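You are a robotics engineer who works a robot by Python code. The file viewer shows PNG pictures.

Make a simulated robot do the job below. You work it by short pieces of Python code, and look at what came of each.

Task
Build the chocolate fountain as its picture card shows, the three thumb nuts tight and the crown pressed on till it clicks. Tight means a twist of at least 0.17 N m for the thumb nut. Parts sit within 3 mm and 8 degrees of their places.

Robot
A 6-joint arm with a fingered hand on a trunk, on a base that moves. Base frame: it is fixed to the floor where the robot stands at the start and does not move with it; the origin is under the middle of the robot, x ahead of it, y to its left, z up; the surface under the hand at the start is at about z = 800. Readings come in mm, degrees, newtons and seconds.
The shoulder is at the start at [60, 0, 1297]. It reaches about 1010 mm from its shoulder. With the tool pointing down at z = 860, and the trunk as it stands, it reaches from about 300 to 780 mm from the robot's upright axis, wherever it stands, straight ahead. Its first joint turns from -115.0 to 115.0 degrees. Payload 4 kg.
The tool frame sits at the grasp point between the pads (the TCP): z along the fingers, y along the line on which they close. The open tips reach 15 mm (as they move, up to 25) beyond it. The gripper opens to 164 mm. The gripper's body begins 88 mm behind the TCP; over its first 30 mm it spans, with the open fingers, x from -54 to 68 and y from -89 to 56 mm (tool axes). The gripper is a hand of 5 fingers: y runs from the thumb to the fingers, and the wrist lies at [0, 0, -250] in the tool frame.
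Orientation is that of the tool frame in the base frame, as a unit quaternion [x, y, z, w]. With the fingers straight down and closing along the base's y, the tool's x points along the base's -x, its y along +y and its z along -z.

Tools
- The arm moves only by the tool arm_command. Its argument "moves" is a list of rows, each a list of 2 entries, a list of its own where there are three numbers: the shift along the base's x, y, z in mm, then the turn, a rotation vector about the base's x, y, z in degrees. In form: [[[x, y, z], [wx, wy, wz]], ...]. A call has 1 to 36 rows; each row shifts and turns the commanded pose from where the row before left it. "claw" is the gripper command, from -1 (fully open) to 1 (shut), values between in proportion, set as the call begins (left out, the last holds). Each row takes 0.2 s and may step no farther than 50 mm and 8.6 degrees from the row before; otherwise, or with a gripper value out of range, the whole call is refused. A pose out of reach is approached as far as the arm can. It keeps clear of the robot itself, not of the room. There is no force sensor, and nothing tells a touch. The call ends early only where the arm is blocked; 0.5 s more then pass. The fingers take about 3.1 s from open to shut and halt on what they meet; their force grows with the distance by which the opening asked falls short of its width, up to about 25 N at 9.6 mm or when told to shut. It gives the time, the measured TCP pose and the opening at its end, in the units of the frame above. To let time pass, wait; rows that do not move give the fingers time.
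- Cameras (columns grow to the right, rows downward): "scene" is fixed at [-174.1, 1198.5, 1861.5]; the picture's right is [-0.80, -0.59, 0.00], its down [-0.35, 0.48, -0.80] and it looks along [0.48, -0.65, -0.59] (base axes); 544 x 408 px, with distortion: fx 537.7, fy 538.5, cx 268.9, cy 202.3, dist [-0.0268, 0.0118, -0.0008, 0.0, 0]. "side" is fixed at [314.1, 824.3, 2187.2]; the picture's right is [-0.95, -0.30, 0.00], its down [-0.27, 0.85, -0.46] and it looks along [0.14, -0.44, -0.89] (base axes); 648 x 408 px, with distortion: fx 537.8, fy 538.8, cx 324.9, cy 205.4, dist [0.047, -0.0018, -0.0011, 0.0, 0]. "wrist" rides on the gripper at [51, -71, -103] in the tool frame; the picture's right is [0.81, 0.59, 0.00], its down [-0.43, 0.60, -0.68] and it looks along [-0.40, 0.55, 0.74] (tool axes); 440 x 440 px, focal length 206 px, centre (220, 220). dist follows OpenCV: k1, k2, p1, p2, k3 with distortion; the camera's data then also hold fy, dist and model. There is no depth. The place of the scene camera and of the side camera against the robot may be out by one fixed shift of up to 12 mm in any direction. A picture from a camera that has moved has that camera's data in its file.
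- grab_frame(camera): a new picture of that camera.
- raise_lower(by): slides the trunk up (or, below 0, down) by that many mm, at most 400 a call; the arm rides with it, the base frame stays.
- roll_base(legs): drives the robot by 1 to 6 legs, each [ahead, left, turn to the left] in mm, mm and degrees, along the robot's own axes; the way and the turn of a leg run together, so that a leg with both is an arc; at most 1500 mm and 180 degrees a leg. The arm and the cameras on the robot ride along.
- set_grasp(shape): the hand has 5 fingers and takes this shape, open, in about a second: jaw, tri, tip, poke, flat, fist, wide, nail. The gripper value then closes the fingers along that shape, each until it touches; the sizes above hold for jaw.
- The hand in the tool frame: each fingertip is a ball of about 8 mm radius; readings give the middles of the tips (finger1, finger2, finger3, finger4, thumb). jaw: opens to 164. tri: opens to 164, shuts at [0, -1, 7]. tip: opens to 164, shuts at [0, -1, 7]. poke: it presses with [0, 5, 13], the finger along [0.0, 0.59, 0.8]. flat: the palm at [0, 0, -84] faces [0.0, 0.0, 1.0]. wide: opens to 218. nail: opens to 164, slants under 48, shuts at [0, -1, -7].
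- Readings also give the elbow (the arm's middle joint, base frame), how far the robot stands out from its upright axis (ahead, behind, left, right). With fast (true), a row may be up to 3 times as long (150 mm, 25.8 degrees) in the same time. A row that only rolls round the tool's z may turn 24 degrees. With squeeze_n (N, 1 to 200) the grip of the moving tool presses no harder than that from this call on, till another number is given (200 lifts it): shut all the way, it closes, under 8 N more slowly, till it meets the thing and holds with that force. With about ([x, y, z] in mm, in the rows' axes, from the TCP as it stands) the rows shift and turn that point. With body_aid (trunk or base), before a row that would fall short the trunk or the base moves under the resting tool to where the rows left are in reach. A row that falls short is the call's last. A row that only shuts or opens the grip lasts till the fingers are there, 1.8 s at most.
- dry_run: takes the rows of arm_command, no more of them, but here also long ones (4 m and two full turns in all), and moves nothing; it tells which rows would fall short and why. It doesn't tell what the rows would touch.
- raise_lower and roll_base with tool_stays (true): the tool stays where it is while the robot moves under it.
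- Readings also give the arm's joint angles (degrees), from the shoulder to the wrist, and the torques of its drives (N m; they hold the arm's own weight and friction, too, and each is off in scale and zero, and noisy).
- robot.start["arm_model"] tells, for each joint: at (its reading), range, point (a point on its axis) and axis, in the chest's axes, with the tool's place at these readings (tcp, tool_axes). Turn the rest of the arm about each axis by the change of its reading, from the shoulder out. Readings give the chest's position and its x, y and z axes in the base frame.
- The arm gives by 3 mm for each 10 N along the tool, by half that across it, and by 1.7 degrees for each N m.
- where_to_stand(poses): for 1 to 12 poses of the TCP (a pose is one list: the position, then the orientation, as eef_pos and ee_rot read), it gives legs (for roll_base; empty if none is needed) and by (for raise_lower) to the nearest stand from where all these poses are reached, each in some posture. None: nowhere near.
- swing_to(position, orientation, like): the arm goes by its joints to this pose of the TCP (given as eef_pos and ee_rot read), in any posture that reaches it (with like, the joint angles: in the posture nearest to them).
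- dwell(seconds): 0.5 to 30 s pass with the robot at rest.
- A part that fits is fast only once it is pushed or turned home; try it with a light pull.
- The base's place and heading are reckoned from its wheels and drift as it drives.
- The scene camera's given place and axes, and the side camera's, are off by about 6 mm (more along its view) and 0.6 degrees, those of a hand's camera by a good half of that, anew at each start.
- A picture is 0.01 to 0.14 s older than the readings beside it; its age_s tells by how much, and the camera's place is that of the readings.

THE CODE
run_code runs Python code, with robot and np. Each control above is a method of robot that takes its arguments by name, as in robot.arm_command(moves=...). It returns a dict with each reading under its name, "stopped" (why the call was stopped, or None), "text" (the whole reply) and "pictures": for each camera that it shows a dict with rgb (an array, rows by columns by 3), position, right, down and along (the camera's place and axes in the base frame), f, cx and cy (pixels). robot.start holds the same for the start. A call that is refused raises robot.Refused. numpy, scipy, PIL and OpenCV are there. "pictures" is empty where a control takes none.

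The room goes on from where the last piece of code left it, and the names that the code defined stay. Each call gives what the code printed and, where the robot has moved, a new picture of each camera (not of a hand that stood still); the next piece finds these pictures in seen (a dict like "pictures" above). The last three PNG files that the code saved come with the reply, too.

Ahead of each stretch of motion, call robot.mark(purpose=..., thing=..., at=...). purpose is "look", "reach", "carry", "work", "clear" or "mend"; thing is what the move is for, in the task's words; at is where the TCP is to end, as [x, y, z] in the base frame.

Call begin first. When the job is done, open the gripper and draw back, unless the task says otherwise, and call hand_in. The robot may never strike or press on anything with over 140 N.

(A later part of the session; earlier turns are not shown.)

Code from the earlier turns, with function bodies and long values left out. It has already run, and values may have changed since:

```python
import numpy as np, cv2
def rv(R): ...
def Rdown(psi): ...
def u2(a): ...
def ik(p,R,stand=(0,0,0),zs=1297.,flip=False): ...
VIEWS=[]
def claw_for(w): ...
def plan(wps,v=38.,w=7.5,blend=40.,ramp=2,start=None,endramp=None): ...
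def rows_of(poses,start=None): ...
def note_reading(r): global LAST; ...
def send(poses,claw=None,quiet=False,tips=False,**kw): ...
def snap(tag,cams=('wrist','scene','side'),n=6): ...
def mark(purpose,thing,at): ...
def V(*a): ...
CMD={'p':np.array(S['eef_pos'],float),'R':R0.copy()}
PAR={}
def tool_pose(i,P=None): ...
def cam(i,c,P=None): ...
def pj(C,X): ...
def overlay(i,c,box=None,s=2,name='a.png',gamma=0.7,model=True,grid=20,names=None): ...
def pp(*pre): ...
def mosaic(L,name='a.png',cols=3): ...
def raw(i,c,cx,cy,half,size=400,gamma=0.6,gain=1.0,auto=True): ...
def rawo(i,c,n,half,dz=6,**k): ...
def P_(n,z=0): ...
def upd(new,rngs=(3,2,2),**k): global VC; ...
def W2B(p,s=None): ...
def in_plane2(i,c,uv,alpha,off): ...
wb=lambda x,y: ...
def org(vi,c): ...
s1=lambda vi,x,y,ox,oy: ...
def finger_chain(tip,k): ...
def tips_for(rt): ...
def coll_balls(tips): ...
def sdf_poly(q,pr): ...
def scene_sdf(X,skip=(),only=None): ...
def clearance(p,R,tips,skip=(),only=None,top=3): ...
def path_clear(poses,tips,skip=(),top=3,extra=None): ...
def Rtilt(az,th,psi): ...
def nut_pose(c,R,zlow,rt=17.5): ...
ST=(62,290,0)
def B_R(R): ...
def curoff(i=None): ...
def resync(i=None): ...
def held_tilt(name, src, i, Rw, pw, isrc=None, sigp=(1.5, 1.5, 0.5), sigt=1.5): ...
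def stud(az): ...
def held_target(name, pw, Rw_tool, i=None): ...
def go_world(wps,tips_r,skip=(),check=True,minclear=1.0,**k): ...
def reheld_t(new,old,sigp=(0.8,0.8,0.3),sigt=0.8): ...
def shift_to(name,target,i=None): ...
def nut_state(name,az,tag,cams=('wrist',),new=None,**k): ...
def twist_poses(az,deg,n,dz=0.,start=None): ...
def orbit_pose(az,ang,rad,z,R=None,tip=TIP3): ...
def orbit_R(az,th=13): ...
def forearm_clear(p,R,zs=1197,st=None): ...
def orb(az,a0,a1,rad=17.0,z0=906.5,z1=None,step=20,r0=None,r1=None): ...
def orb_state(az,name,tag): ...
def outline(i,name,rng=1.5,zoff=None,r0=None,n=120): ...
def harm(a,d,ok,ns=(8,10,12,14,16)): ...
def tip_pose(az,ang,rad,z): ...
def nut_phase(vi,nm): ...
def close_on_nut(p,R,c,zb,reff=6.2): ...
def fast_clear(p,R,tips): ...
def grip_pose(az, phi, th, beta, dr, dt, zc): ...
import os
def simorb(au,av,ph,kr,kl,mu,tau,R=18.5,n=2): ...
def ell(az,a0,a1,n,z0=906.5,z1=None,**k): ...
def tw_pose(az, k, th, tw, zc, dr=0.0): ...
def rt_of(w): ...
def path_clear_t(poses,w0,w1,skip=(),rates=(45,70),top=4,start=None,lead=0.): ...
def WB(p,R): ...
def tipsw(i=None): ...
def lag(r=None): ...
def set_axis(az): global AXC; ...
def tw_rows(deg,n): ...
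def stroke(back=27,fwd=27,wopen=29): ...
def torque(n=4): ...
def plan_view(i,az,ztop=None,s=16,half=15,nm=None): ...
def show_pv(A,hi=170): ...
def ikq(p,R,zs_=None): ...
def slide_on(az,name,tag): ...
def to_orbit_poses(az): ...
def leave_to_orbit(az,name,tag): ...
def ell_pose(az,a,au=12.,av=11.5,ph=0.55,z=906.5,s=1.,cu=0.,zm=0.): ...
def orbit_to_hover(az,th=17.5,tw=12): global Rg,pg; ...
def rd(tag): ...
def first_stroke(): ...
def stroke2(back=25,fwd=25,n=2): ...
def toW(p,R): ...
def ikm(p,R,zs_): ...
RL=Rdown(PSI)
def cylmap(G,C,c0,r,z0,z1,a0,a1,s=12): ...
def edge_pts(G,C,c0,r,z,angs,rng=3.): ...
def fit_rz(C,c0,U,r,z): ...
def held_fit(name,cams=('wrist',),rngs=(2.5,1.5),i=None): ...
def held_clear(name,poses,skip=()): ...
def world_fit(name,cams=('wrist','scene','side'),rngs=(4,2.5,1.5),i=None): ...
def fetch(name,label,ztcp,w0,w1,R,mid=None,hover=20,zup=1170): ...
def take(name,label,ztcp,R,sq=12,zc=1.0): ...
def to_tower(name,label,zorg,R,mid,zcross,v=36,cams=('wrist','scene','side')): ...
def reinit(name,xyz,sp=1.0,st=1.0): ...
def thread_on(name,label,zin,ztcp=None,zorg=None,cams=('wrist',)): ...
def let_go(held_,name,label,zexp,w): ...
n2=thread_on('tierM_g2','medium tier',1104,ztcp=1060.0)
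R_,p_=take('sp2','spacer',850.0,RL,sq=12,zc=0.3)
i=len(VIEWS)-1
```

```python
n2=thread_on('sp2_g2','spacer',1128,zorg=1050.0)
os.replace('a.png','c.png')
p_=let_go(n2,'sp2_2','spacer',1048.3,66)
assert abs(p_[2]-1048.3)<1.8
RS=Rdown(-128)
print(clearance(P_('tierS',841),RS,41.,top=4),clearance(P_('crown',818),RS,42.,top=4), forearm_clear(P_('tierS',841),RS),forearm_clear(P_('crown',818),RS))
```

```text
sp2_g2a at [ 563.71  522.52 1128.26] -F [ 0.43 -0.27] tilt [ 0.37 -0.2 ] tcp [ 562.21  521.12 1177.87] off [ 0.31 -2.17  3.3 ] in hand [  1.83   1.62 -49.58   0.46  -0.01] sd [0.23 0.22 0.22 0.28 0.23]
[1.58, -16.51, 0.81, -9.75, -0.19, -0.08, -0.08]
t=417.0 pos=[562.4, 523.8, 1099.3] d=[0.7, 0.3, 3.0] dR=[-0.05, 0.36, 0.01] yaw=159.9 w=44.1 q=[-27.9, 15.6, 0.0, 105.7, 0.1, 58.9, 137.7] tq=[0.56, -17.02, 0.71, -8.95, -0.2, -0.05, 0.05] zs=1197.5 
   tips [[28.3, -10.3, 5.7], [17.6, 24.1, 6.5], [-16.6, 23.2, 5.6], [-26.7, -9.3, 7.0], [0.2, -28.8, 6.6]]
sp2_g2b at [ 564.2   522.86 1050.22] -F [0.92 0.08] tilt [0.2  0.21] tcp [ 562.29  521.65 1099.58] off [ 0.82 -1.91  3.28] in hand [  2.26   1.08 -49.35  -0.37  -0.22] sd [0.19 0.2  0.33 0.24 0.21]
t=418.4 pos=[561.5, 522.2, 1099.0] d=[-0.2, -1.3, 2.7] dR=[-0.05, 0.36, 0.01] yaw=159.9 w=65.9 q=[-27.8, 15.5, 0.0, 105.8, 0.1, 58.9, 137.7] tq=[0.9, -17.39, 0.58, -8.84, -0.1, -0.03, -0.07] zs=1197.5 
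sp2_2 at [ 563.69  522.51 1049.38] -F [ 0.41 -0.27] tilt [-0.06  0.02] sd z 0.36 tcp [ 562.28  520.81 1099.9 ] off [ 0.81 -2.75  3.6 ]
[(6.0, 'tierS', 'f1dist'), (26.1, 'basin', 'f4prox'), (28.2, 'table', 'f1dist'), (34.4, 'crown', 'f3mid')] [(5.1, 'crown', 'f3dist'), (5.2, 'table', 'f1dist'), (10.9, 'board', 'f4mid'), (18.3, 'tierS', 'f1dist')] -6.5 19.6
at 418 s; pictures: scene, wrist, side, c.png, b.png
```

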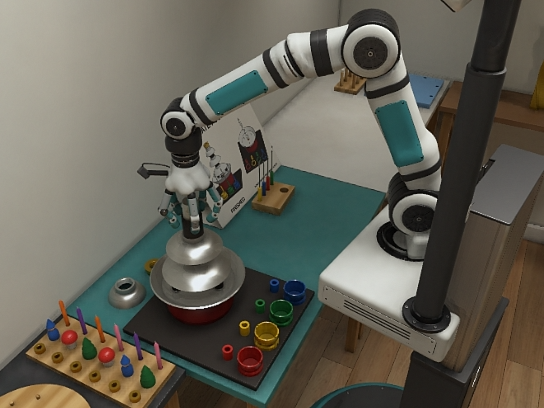

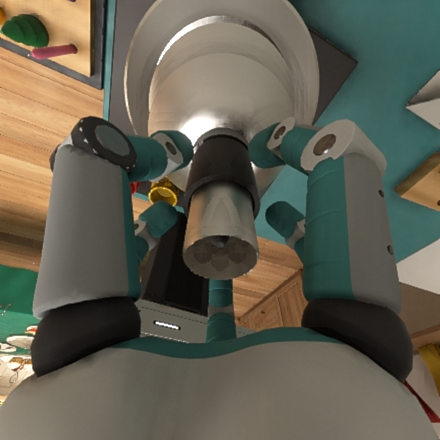

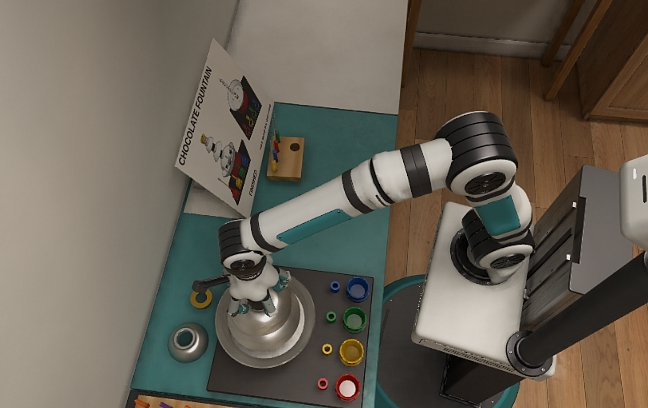

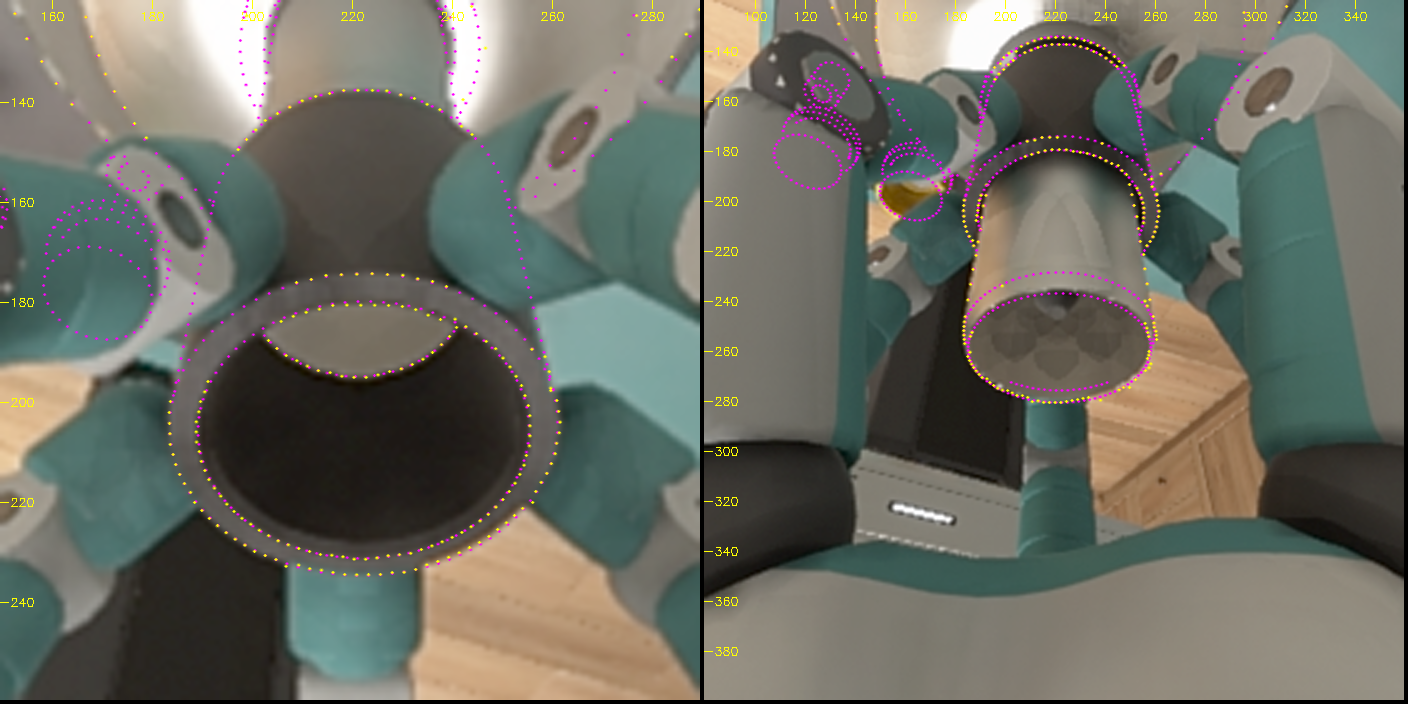

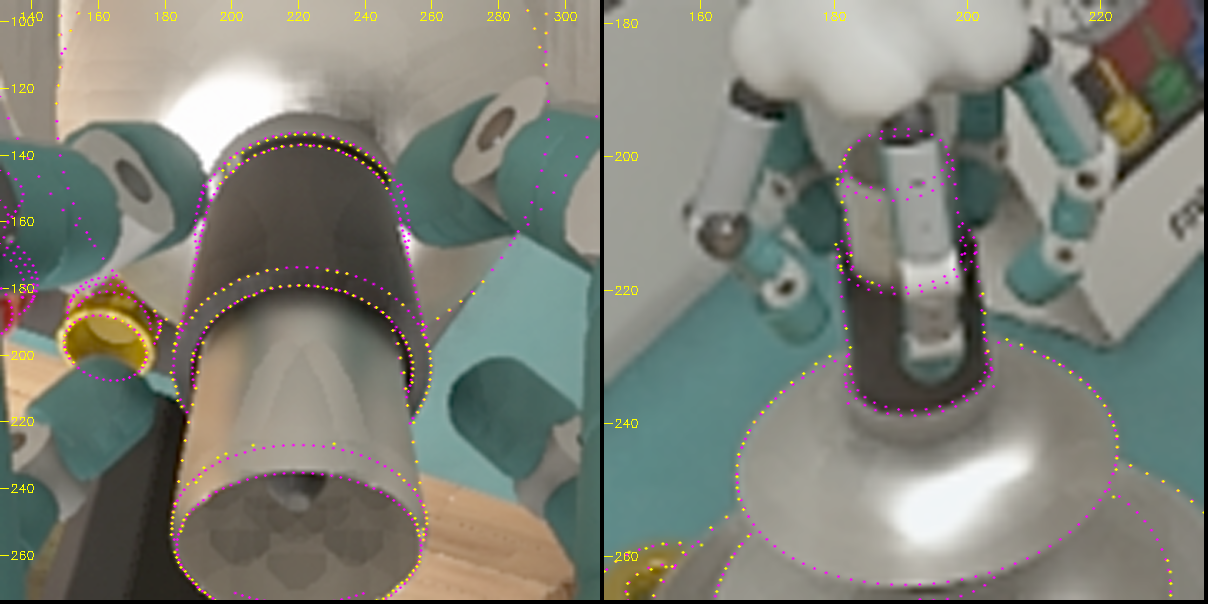

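```python
def fore_axis(i):
    r=VIEWS[i]['r']; Rt,pt=tool_pose(i); q=r['joint angles']; W=pt-250*Rt[:,2]; e=u2(-q[0]); fa=np.radians(q[1]+q[3]); return W,np.sin(fa)*e+np.cos(fa)*V(0,0,1),e
def fore_strip(i,c,s=2.):
    W,f,e=fore_axis(i); C=cam(i,c); S,T=np.meshgrid(np.arange(-80,480,1/s),np.arange(90,-90,-1/s)); P0=W-S.ravel()[:,None]*f
    n=np.cross(f,P0-C['o']); n/=np.linalg.norm(n,axis=1,keepdims=True); n*=np.sign(n[len(n)//2,2])
    u=pj(C,P0+T.ravel()[:,None]*n).reshape(*S.shape,2).astype(np.float32); d=VIEWS[i][c]; G=np.asarray(d.get('f32',d['rgb']),np.float32)
    M=(np.clip(cv2.remap(G,u[...,0],u[...,1],cv2.INTER_CUBIC)/255,0,1)**0.8*255).astype(np.uint8).copy()
    for t in (-60,-40,0,40,60):
        for x in range(0,M.shape[1],12): cv2.circle(M,(x,int((90-t)*s)),1,(255,255,0) if abs(t)!=60 else (255,0,255),-1)
    for ss in range(0,480,50): cv2.putText(M,str(ss),(int((ss+80)*s),14),0,0.45,(255,255,0),1)
    print(c,'n',n[len(n)//2].round(2)); return M
i=len(VIEWS)-1; j=[k for k,v in enumerate(VIEWS) if v['tag']=='st3_hover'][0]
mosaic([fore_strip(i,'scene'),fore_strip(i,'side'),fore_strip(j,'scene')],'a.png',1)
def fore_dist(p,R,zs=1197.5,st=None,only=('tower2',)):
    st=st or ST; q,m=ik(W2B(p),B_R(R),st,zs); W=p-250*R[:,2]; e=u2(-q[0]+st[2]); fa=np.radians(q[1]+q[3]); f=np.sin(fa)*e+np.cos(fa)*V(0,0,1)
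    s=np.arange(0,330,5.); D=scene_sdf(W-s[:,None]*f,only=only); d=np.min([v for v in D.values()]+[np.full(len(s),999.)],0); return round(float(d.min()),1),s[np.argmin(d)],np.round(q).tolist()
for zs_ in (1150,1197,1250,1300): print(zs_,fore_dist(P_('tierS',842),RS,zs_),fore_dist(P_('crown',818),RS,zs_))
for st in ((112,290,0),(62,400,0),(100,380,0)): print(st,fore_dist(P_('tierS',842),RS,1197,st),fore_dist(P_('crown',818),RS,1197,st))
```

```text
scene n [0.57 0.   0.82]
side n [ 0.63 -0.65  0.42]
scene n [0.71 0.15 0.69]
1150 (52.4, np.float64(190.0), [-27.0, 66.0, 0.0, 54.0, -0.0, 60.0, 65.0]) (80.5, np.float64(180.0), [-18.0, 61.0, 0.0, 66.0, -0.0, 52.0, 57.0])
1197 (61.3, np.float64(190.0), [-27.0, 71.0, 0.0, 52.0, -0.0, 58.0, 65.0]) (85.9, np.float64(180.0), [-18.0, 67.0, 0.0, 64.0, -0.0, 49.0, 57.0])
1250 (67.9, np.float64(185.0), [-27.0, 77.0, 0.0, 47.0, -0.0, 56.0, 65.0]) (90.7, np.float64(175.0), [-18.0, 73.0, 0.0, 60.0, -0.0, 47.0, 57.0])
1300 (69.9, np.float64(185.0), [-27.0, 85.0, 0.0, 40.0, -0.0, 55.0, 65.0]) (93.2, np.float64(175.0), [-18.0, 80.0, 0.0, 54.0, -0.0, 46.0, 57.0])
(112, 290, 0) (87.1, np.float64(175.0), [-29.0, 63.0, 0.0, 68.0, -0.0, 50.0, 67.0]) (103.2, np.float64(165.0), [-20.0, 60.0, 0.0, 78.0, -0.0, 42.0, 58.0])
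(62, 400, 0) (88.6, np.float64(175.0), [-19.0, 63.0, 0.0, 68.0, 0.0, 50.0, 57.0]) (82.6, np.float64(175.0), [-9.0, 63.0, 0.0, 72.0, -0.0, 45.0, 47.0])
(100, 380, 0) (100.2, np.float64(170.0), [-22.0, 58.0, 0.0, 76.0, -0.0, 45.0, 60.0]) (97.7, np.float64(170.0), [-12.0, 58.0, 0.0, 81.0, 0.0, 40.0, 50.0])
at 418 s; pictures: a.png
```

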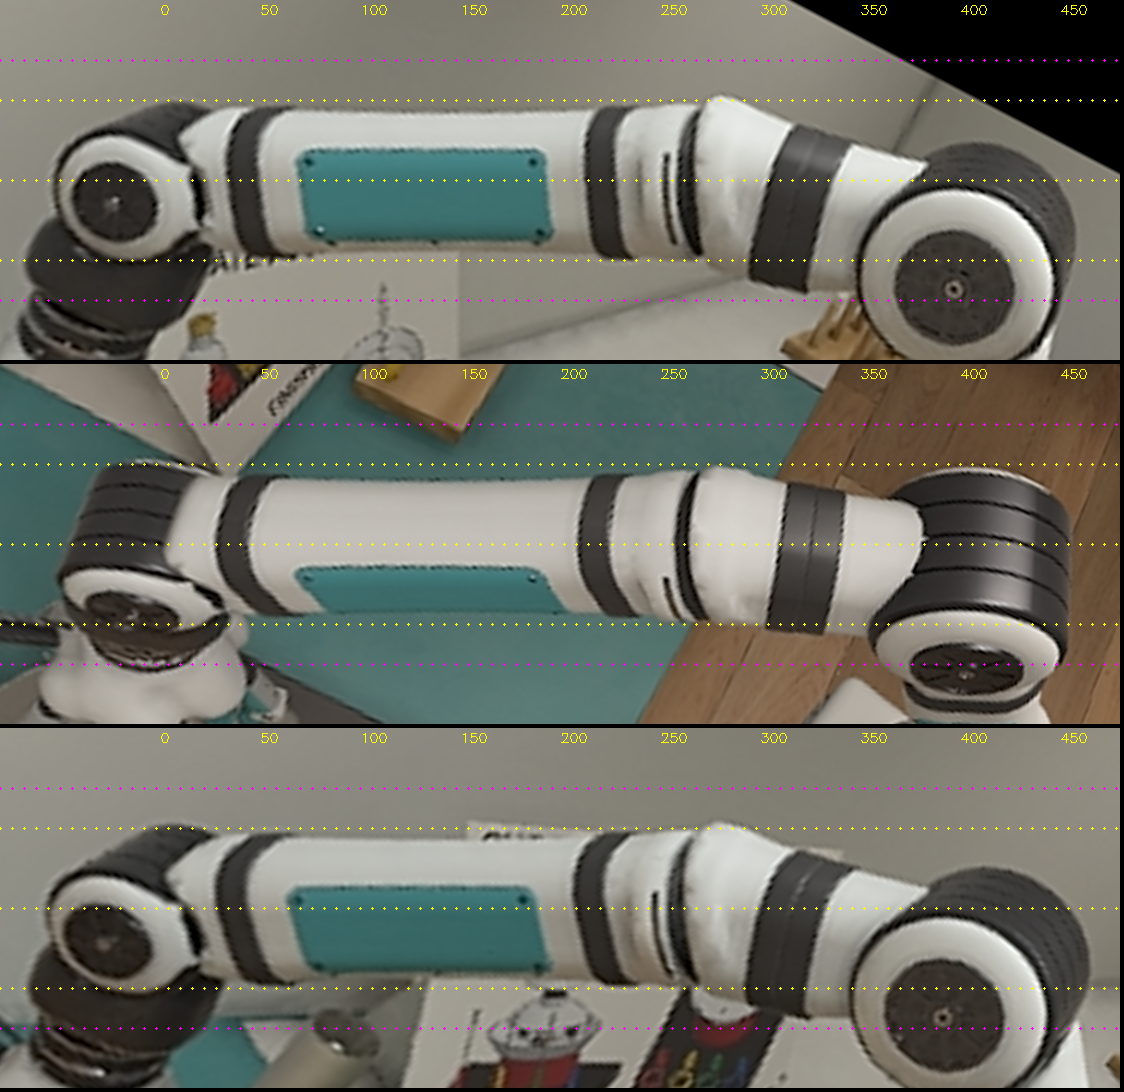

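```python
i=len(VIEWS)-1; pc=tool_pose(i)[1]; pt=P_('tierS',842.0); d=(pt-pc)*V(1,1,0); d/=np.linalg.norm(d)
wps=[(V(pc[0],pc[1],1180),RL,14),(V(pc[0],pc[1],1172)+90*d,Rdown(-180),40),(pt-12*d+V(0,0,215),Rdown(-140),50),(pt+V(0,0,60),RS,10),(pt+V(0,0,22),RS)]
w2=[WB(w[0],w[1])+tuple(w[2:]) for w in wps]; w2[0]=(V(*CMD['p'][:2],w2[0][0][2]),CMD['R'],14)
poses=plan(w2,v=38,ramp=2,endramp=4)
cl=path_clear_t(poses,66,66,top=6); fd=[fore_dist(*toW(p,R))[0] for p,R in poses]; print(len(poses),cl,fd)
rr=robot.dry_run(moves=rows_of(poses))['text']
assert cl[0][0]>5 and min(fd)>60 and 'every row is in reach' in rr,rr
mark('reach','small tier',poses[-1][0]); r=send(poses,claw_for(66),tips=True)
snap('tierS_hover'); i=len(VIEWS)-1
upd([(i,'wrist')],rngs=(3,1.5))
Rt,pt_=tool_pose(i); pt=P_('tierS',842.); print(pt,'err',pt_-pt-V(0,0,22),rv(Rt@RS.T),'off',curoff())
overlay(i,'wrist',(0,0,440,440),2.2,'a.png',0.7,False)
mosaic([rawo(i,'wrist','crown',45,size=700),raw(i,'scene',180,210,60,700,gamma=0.8)],'b.png',2)
```

```text
19 [(5.1, 'sp2_2', 'f1dist', 0, 66), (10.5, 'tower2', 'f1dist', 0, 66), (13.5, 'tierS', 'f1dist', 18, 66), (17.2, 'basin', 'f4prox', 17, 66), (23.4, 'aug2', 'f1dist', 1, 66), (41.3, 'wall', 'f2prox', 16, 66)] [217.7, 241.6, 277.6, 286.8, 286.1, 283.0, 275.4, 262.7, 249.5, 236.1, 220.9, 201.5, 176.0, 150.6, 125.6, 105.7, 91.0, 81.2, 76.4]
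t=422.5 pos=[750.9, 614.0, 867.6] d=[-0.1, -1.2, 3.6] dR=[-0.2, 0.16, 0.37] yaw=-127.8 w=66.0 q=[-27.4, 67.4, 0.0, 54.0, 0.0, 58.6, 65.0] tq=[1.05, -30.03, 0.41, -8.96, -0.01, -0.06, 0.03] zs=1197.6 
   tips [[39.4, -12.8, 6.3], [24.4, 32.6, 6.3], [-24.1, 33.3, 5.3], [-39.0, -12.7, 6.8], [0.3, -41.3, 5.5]]
n 79990 median|r| 0.144 max step v144.y 0.88
n 79970 median|r| 0.144 max step v144.z 0.51
[750.53 615.75 842.  ] err [ 1.62 -1.16  3.38] [-0.27 -0.05  0.28] off [ 1.6  -1.19  3.38]
at 423 s; pictures: scene, wrist, side, a.png, b.png
```

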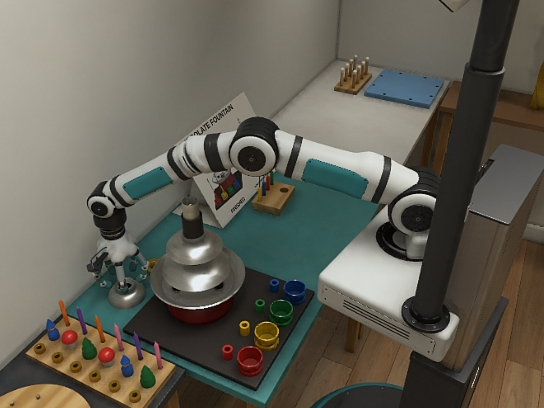

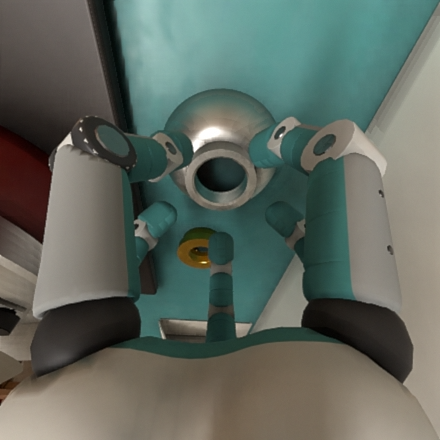

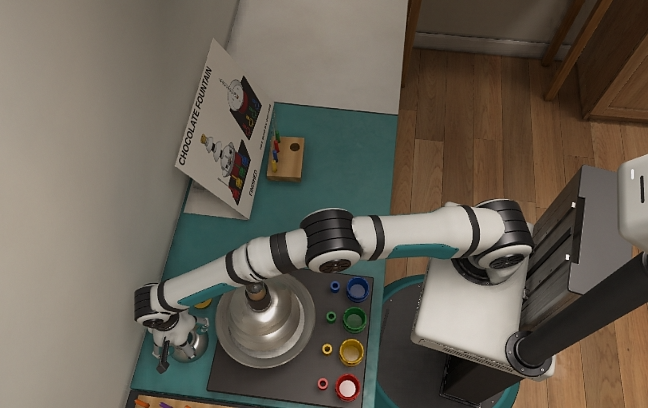

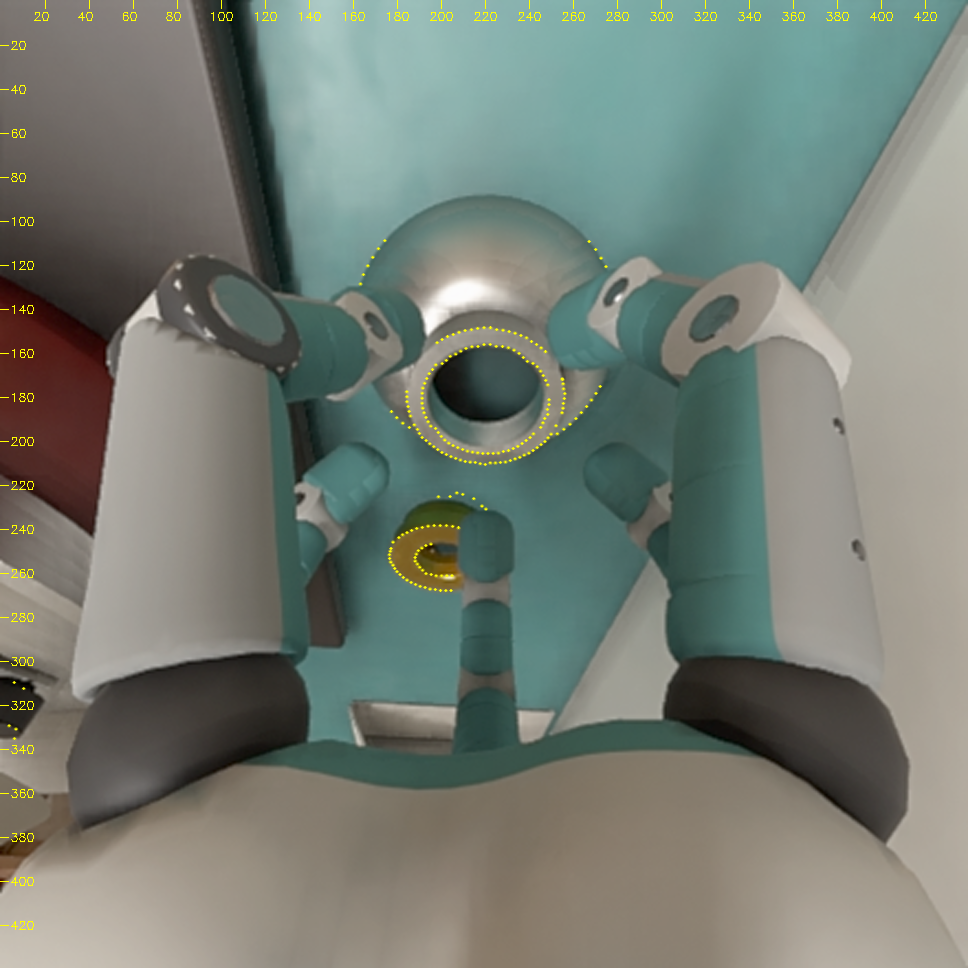

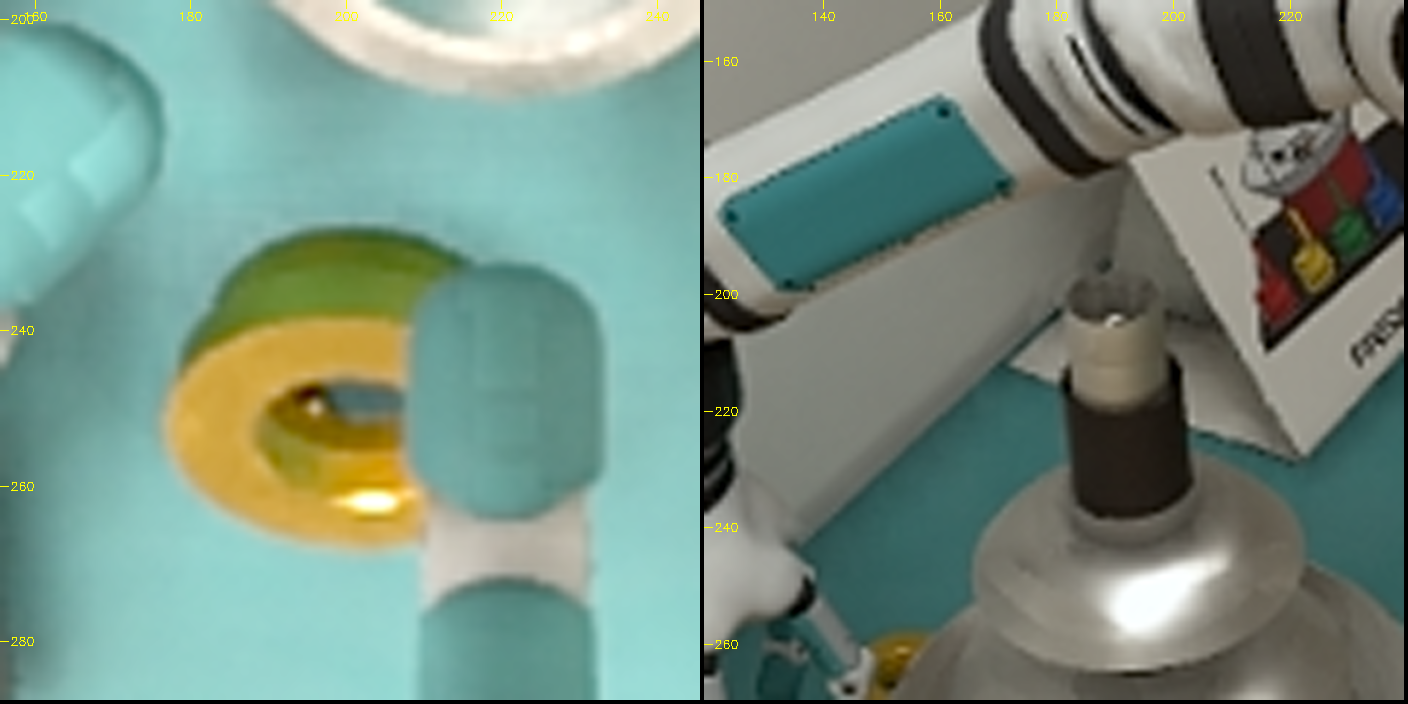

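```python
R_,p_=take('tierS','small tier',842.0,RS,sq=15,zc=0.0)
assert np.hypot(*np.degrees(R_[:2,2]))<1.5 and 45<LAST['grip_width']<53 and PAR['tierS_g.z']>-45.6
OFFT=V(0.3,-1.5,0)
to_tower('tierS_g','small tier',1118.5,RS,[(P_('tierS',1050)-V(10,5,0),RS,80)],1208)
```

```text
n 80202 median|r| 0.144 max step v145.x 0.67
err [ 0.66  0.51 -0.32]
t=425.4 pos=[750.0, 615.9, 841.6] d=[0.3, -0.2, 3.0] dR=[-0.15, 0.05, 0.37] yaw=-127.8 w=46.4 q=[-27.5, 70.2, 0.0, 52.7, -0.1, 57.0, 65.2] tq=[0.42, -30.27, 0.61, -8.78, -0.02, -0.13, -0.02] zs=1197.6 
   tips [[29.5, -10.3, 5.6], [17.9, 24.7, 6.9], [-17.4, 24.8, 6.0], [-28.7, -10.1, 6.9], [0.1, -30.4, 5.4]]
tierS_g at [750.22 615.36 798.  ] -F [186.94  92.57] tilt [-0.03  0.21] tcp [750.8  615.52 841.77] off [ 1.55 -1.19  3.15] in hand [ -0.58  -0.1  -43.77  -0.14  -0.02] sd [0.18 0.29 0.23 0.27 0.28]
20 [(0.4, 'table'), (12.1, 'table'), (28.8, 'board'), (46.5, 'basin'), (31.6, 'basin'), (33.8, 'basin'), (56.2, 'basin'), (66.9, 'tierM2'), (66.7, 'tierM2'), (76.9, 'tierM2'), (76.7, 'sp2_2'), (62.7, 'tower2'), (41.0, 'tower2'), (26.3, 'tower2'), (24.9, 'tower2'), (25.0, 'tower2'), (30.1, 'tower2'), (16.6, 'tower2'), (6.6, 'tower2'), (1.7, 'tower2')] [(10.0, 'tower2', 'f3dist', 19), (20.2, 'basin', 'f4prox', 2), (29.2, 'aug2', 'f3dist', 19)]
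t=429.8 pos=[563.2, 524.5, 1165.5] d=[-0.6, 0.3, 3.2] dR=[-0.2, 0.16, 0.37] yaw=-127.8 w=47.0 q=[-28.0, 11.9, 0.0, 100.6, 0.0, 67.5, 65.6] tq=[0.53, -17.2, 0.6, -9.78, -0.02, -0.11, 0.03] zs=1197.9 
   tips [[28.4, -9.7, 6.0], [17.9, 24.7, 6.9], [-17.4, 24.8, 6.0], [-28.7, -8.9, 6.4], [0.1, -30.4, 5.4]]
tierS_g2 at [ 564.63  523.98 1121.79] -F [1.35 1.2 ] tilt [-0.14 -0.52] tcp [ 565.11  523.83 1165.33] off [ 1.52 -0.47  3.06] in hand [ -0.49   0.24 -43.54   0.64  -0.13] sd [0.18 0.25 0.23 0.25 0.27]
at 430 s; pictures: scene, wrist, side, a.png, b.png
```

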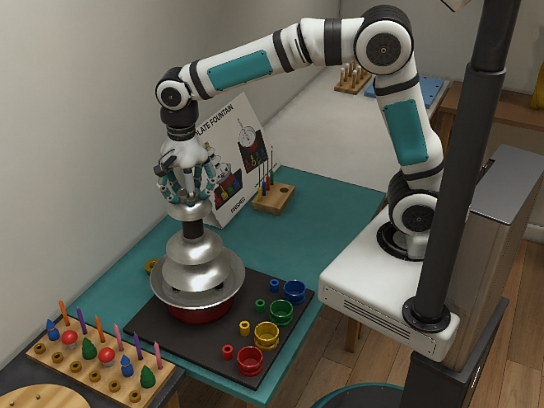

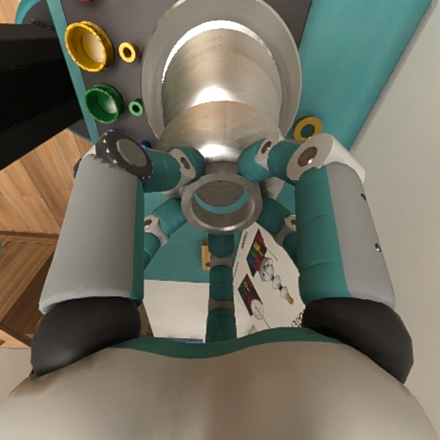

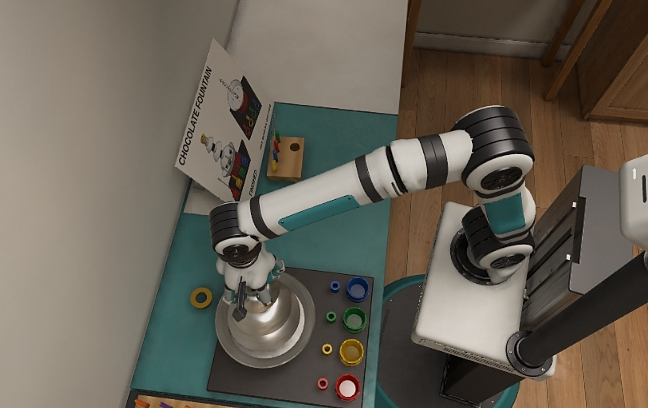

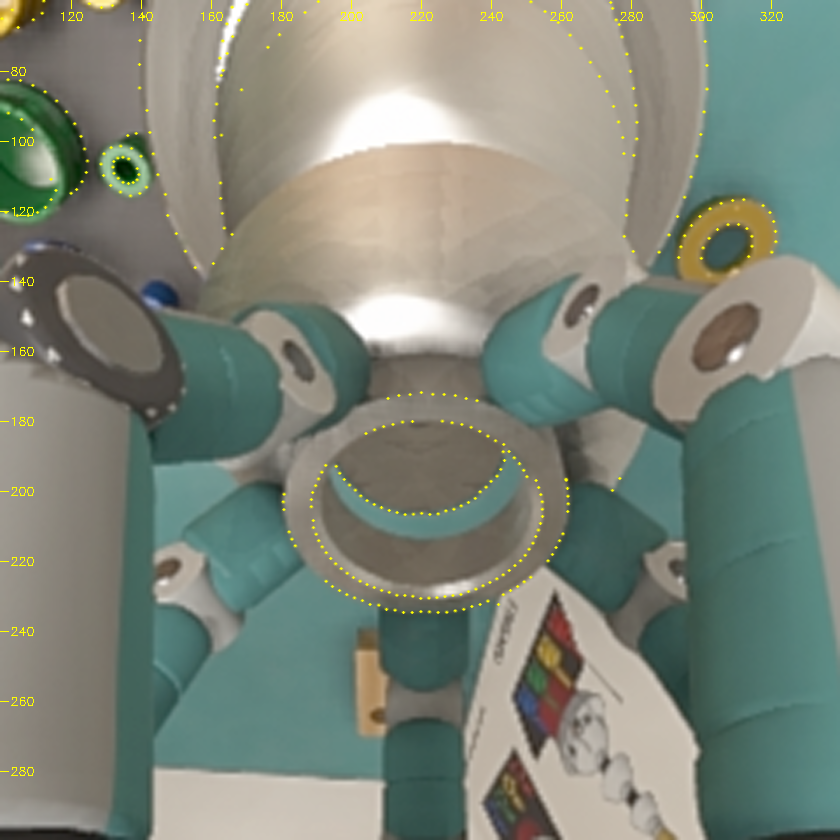

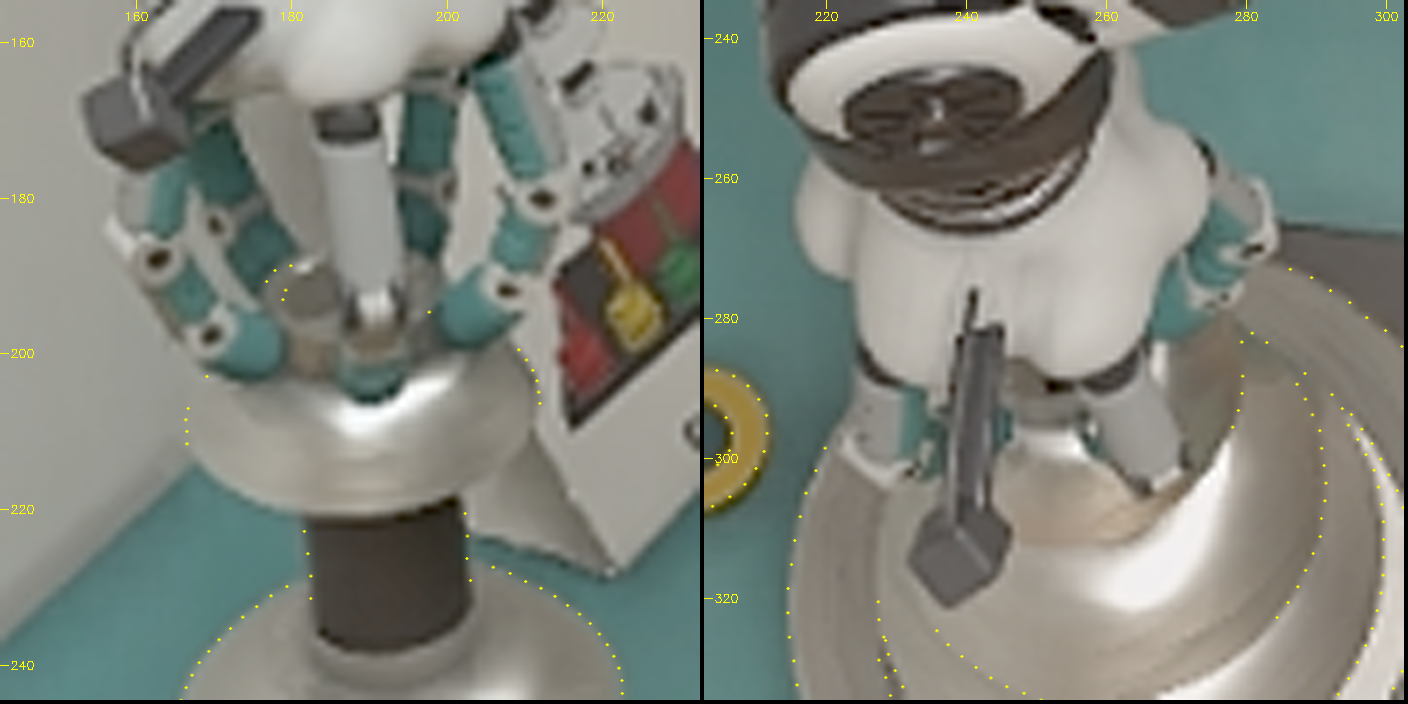

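```python
n2=thread_on('tierS_g2','small tier',1104,zorg=1076.8)
os.replace('a.png','c.png')
p_=let_go(n2,'tierS2','small tier',1076.0,70)
assert abs(p_[2]-1076.0)<1.8
i=len(VIEWS)-1; pc=tool_pose(i)[1]; pt=P_('crown',818.5); d=(pt-pc)*V(1,1,0); d/=np.linalg.norm(d)
wps=[(V(pc[0],pc[1],1180),RS,14),(V(pc[0],pc[1],1172)+95*d,RS,40),(pt-4*d+V(0,0,225),RS,50),(pt+V(0,0,60)+3*d,RS,10),(pt+V(0,0,26),RS)]
w2=[WB(w[0],w[1])+tuple(w[2:]) for w in wps]; w2[0]=(V(*CMD['p'][:2],w2[0][0][2]),CMD['R'],14)
poses=plan(w2,v=38,ramp=2,endramp=4)
cl=path_clear_t(poses,70,70,top=6); fd=[fore_dist(*toW(p,R),only=('tower2','tierS2'))[0] for p,R in poses]; print(len(poses),cl,fd)
print([clearance(pt,Rdown(ps),43.,top=3,skip=('crown','table')) for ps in (-110,-128,-146,-164)])
```

```text
tierS_g2a at [ 563.64  522.57 1104.06] -F [ 0.36 -0.22] tilt [-0.12 -0.78] tcp [ 564.03  522.26 1147.47] off [ 1.79 -0.85  2.99] in hand [ -0.5   -0.12 -43.41   0.22   0.03] sd [0.19 0.32 0.25 0.29 0.29]
[-0.09, -17.47, 0.57, -9.51, -0.1, -0.1, 0.05]
t=432.4 pos=[562.3, 523.7, 1120.6] d=[0.2, 0.5, 3.4] dR=[-0.2, 0.16, 0.37] yaw=-127.8 w=46.9 q=[-28.0, 14.1, 0.0, 104.4, 0.0, 61.5, 65.6] tq=[0.25, -17.29, 0.43, -9.72, -0.03, -0.07, 0.07] zs=1197.9 
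   tips [[28.4, -9.7, 6.0], [17.9, 24.7, 6.9], [-17.4, 24.8, 6.0], [-28.7, -8.9, 6.4], [0.2, -29.4, 6.0]]
tierS_g2b at [ 563.42  523.23 1077.  ] -F [0.14 0.44] tilt [-0.2  -0.88] tcp [ 563.69  522.85 1120.63] off [ 1.81 -0.48  3.42] in hand [ -0.36  -0.22 -43.64   0.1   -0.08] sd [0.17 0.34 0.26 0.39 0.26]
t=433.9 pos=[563.4, 524.7, 1120.8] d=[1.3, 1.5, 3.6] dR=[-0.05, 0.1, 0.37] yaw=-127.8 w=70.2 q=[-28.0, 14.1, 0.0, 104.4, 0.0, 61.5, 65.6] tq=[0.65, -16.74, 0.16, -9.21, -0.01, -0.02, 0.05] zs=1197.9 
tierS2 at [ 563.45  522.55 1076.05] -F [ 0.17 -0.24] tilt [-0.1   0.03] sd z 0.31 tcp [ 563.7   522.96 1121.29] off [ 1.83 -0.37  4.07]
17 [(6.5, 'tierS2', 'f2dist', 0, 70), (13.0, 'tower2', 'f2dist', 0, 70), (14.0, 'crown', 'f1dist', 16, 70), (17.2, 'basin', 'f5prox', 14, 70), (18.3, 'sp2_2', 'f2dist', 0, 70), (25.9, 'aug2', 'f2dist', 0, 70)] [238.8, 262.9, 287.8, 286.6, 285.1, 273.3, 255.4, 238.9, 221.8, 201.1, 178.0, 155.3, 134.3, 119.0, 107.8, 100.6, 97.1]
[[(18.4, 'board', 'f5dist'), (21.3, 'basin', 'palm'), (49.4, 'tierL2', 'cam')], [(10.6, 'board', 'f4mid'), (21.3, 'basin', 'palm'), (51.2, 'wall', 'f2prox')], [(6.9, 'board', 'f4mid'), (21.3, 'basin', 'palm'), (57.4, 'tierL2', 'palm')], [(7.7, 'board', 'f4mid'), (21.3, 'basin', 'palm'), (55.3, 'wall', 'f1prox')]]
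at 434 s; pictures: scene, wrist, side, c.png, b.png
```

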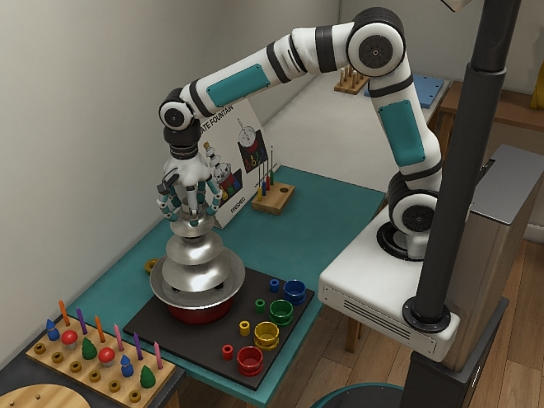

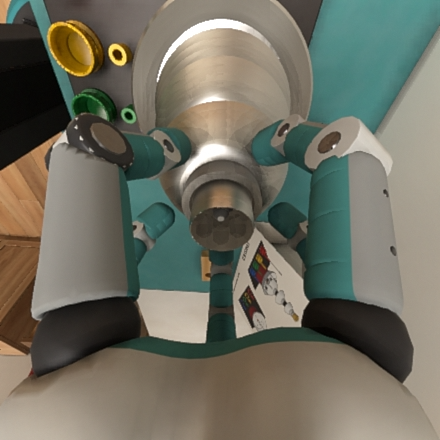

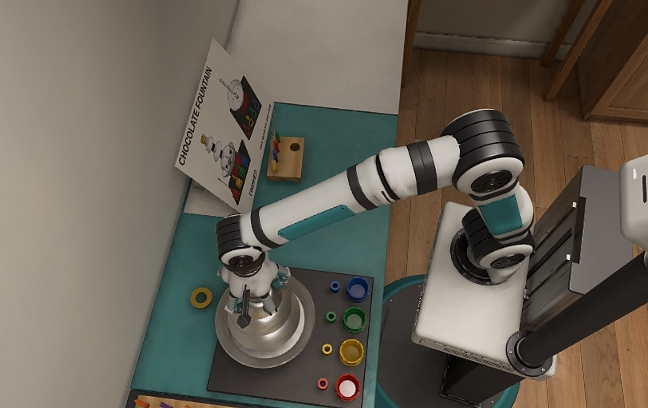

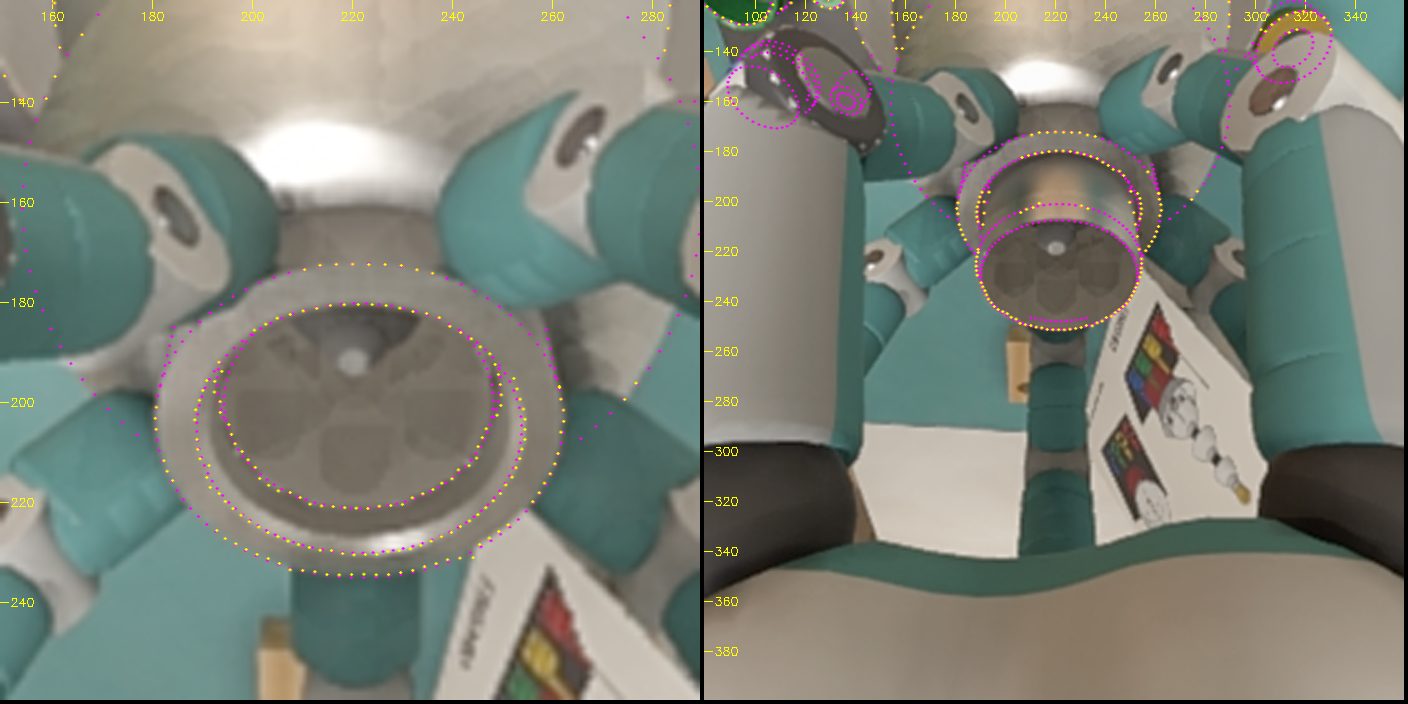

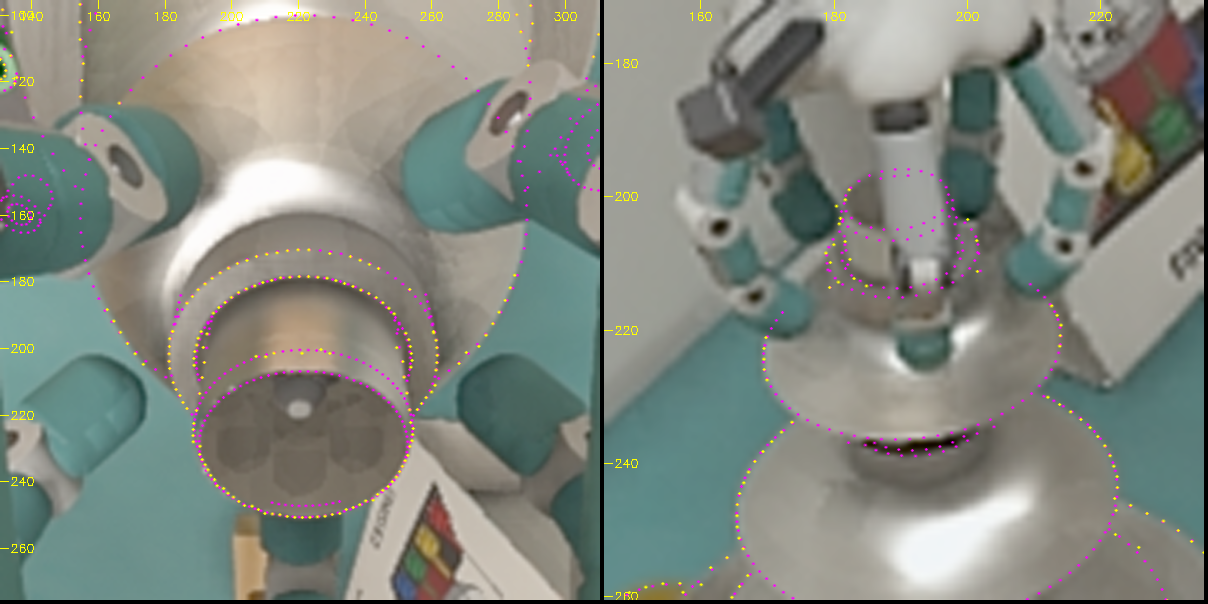

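```python
rr=robot.dry_run(moves=rows_of(poses))['text']
assert 'every row is in reach' in rr,rr
mark('reach','crown',poses[-1][0]); r=send(poses,claw_for(70),tips=True)
snap('crown_hover'); i=len(VIEWS)-1
upd([(i,'wrist')],rngs=(3,1.5))
Rt,pt_=tool_pose(i); pt=P_('crown',818.5); print(pt,'err',pt_-pt-V(0,0,26),rv(Rt@RS.T),'off',curoff()); pp('Crown')
overlay(i,'wrist',(165,115,275,225),8,'a.png',0.7,True)
C=cam(i,'wrist'); c0=P_('crown'); G=np.asarray(VIEWS[i]['wrist'].get('f32',VIEWS[i]['wrist']['rgb']),np.float32)
mosaic([cylmap(G,C,c0,27.97,790,826,106-70,106+70),cylmap(G,C,c0,14.83,785,826,286-80,286+80),raw(i,'wrist',220,172,48,700,gamma=0.6)],'b.png',2)
```

```text
t=437.9 pos=[758.8, 500.8, 846.4] d=[-0.8, -1.4, 1.9] dR=[-0.05, 0.1, 0.37] yaw=-127.8 w=70.1 q=[-18.4, 62.8, 0.0, 66.3, -0.1, 50.8, 56.1] tq=[0.21, -28.76, 0.47, -8.54, 0.03, 0.12, 0.04] zs=1197.9 
   tips [[40.4, -13.3, 6.3], [24.7, 35.2, 7.3], [-25.1, 34.7, 6.8], [-41.1, -12.8, 7.3], [0.4, -43.1, 6.8]]
n 84493 median|r| 0.144 max step sp2_2.z 0.31
n 84489 median|r| 0.144 max step v14.z 0.01
[759.48 502.8  818.5 ] err [ 1.12 -1.92  2.45] [-0.04  0.06  0.32] off [ 1.09 -1.92  2.45]
Crown .ro=27.93(0.02) .ri=14.82(0.03) .h=22.27(0.06)
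at 438 s; pictures: scene, wrist, side, a.png, b.png
```

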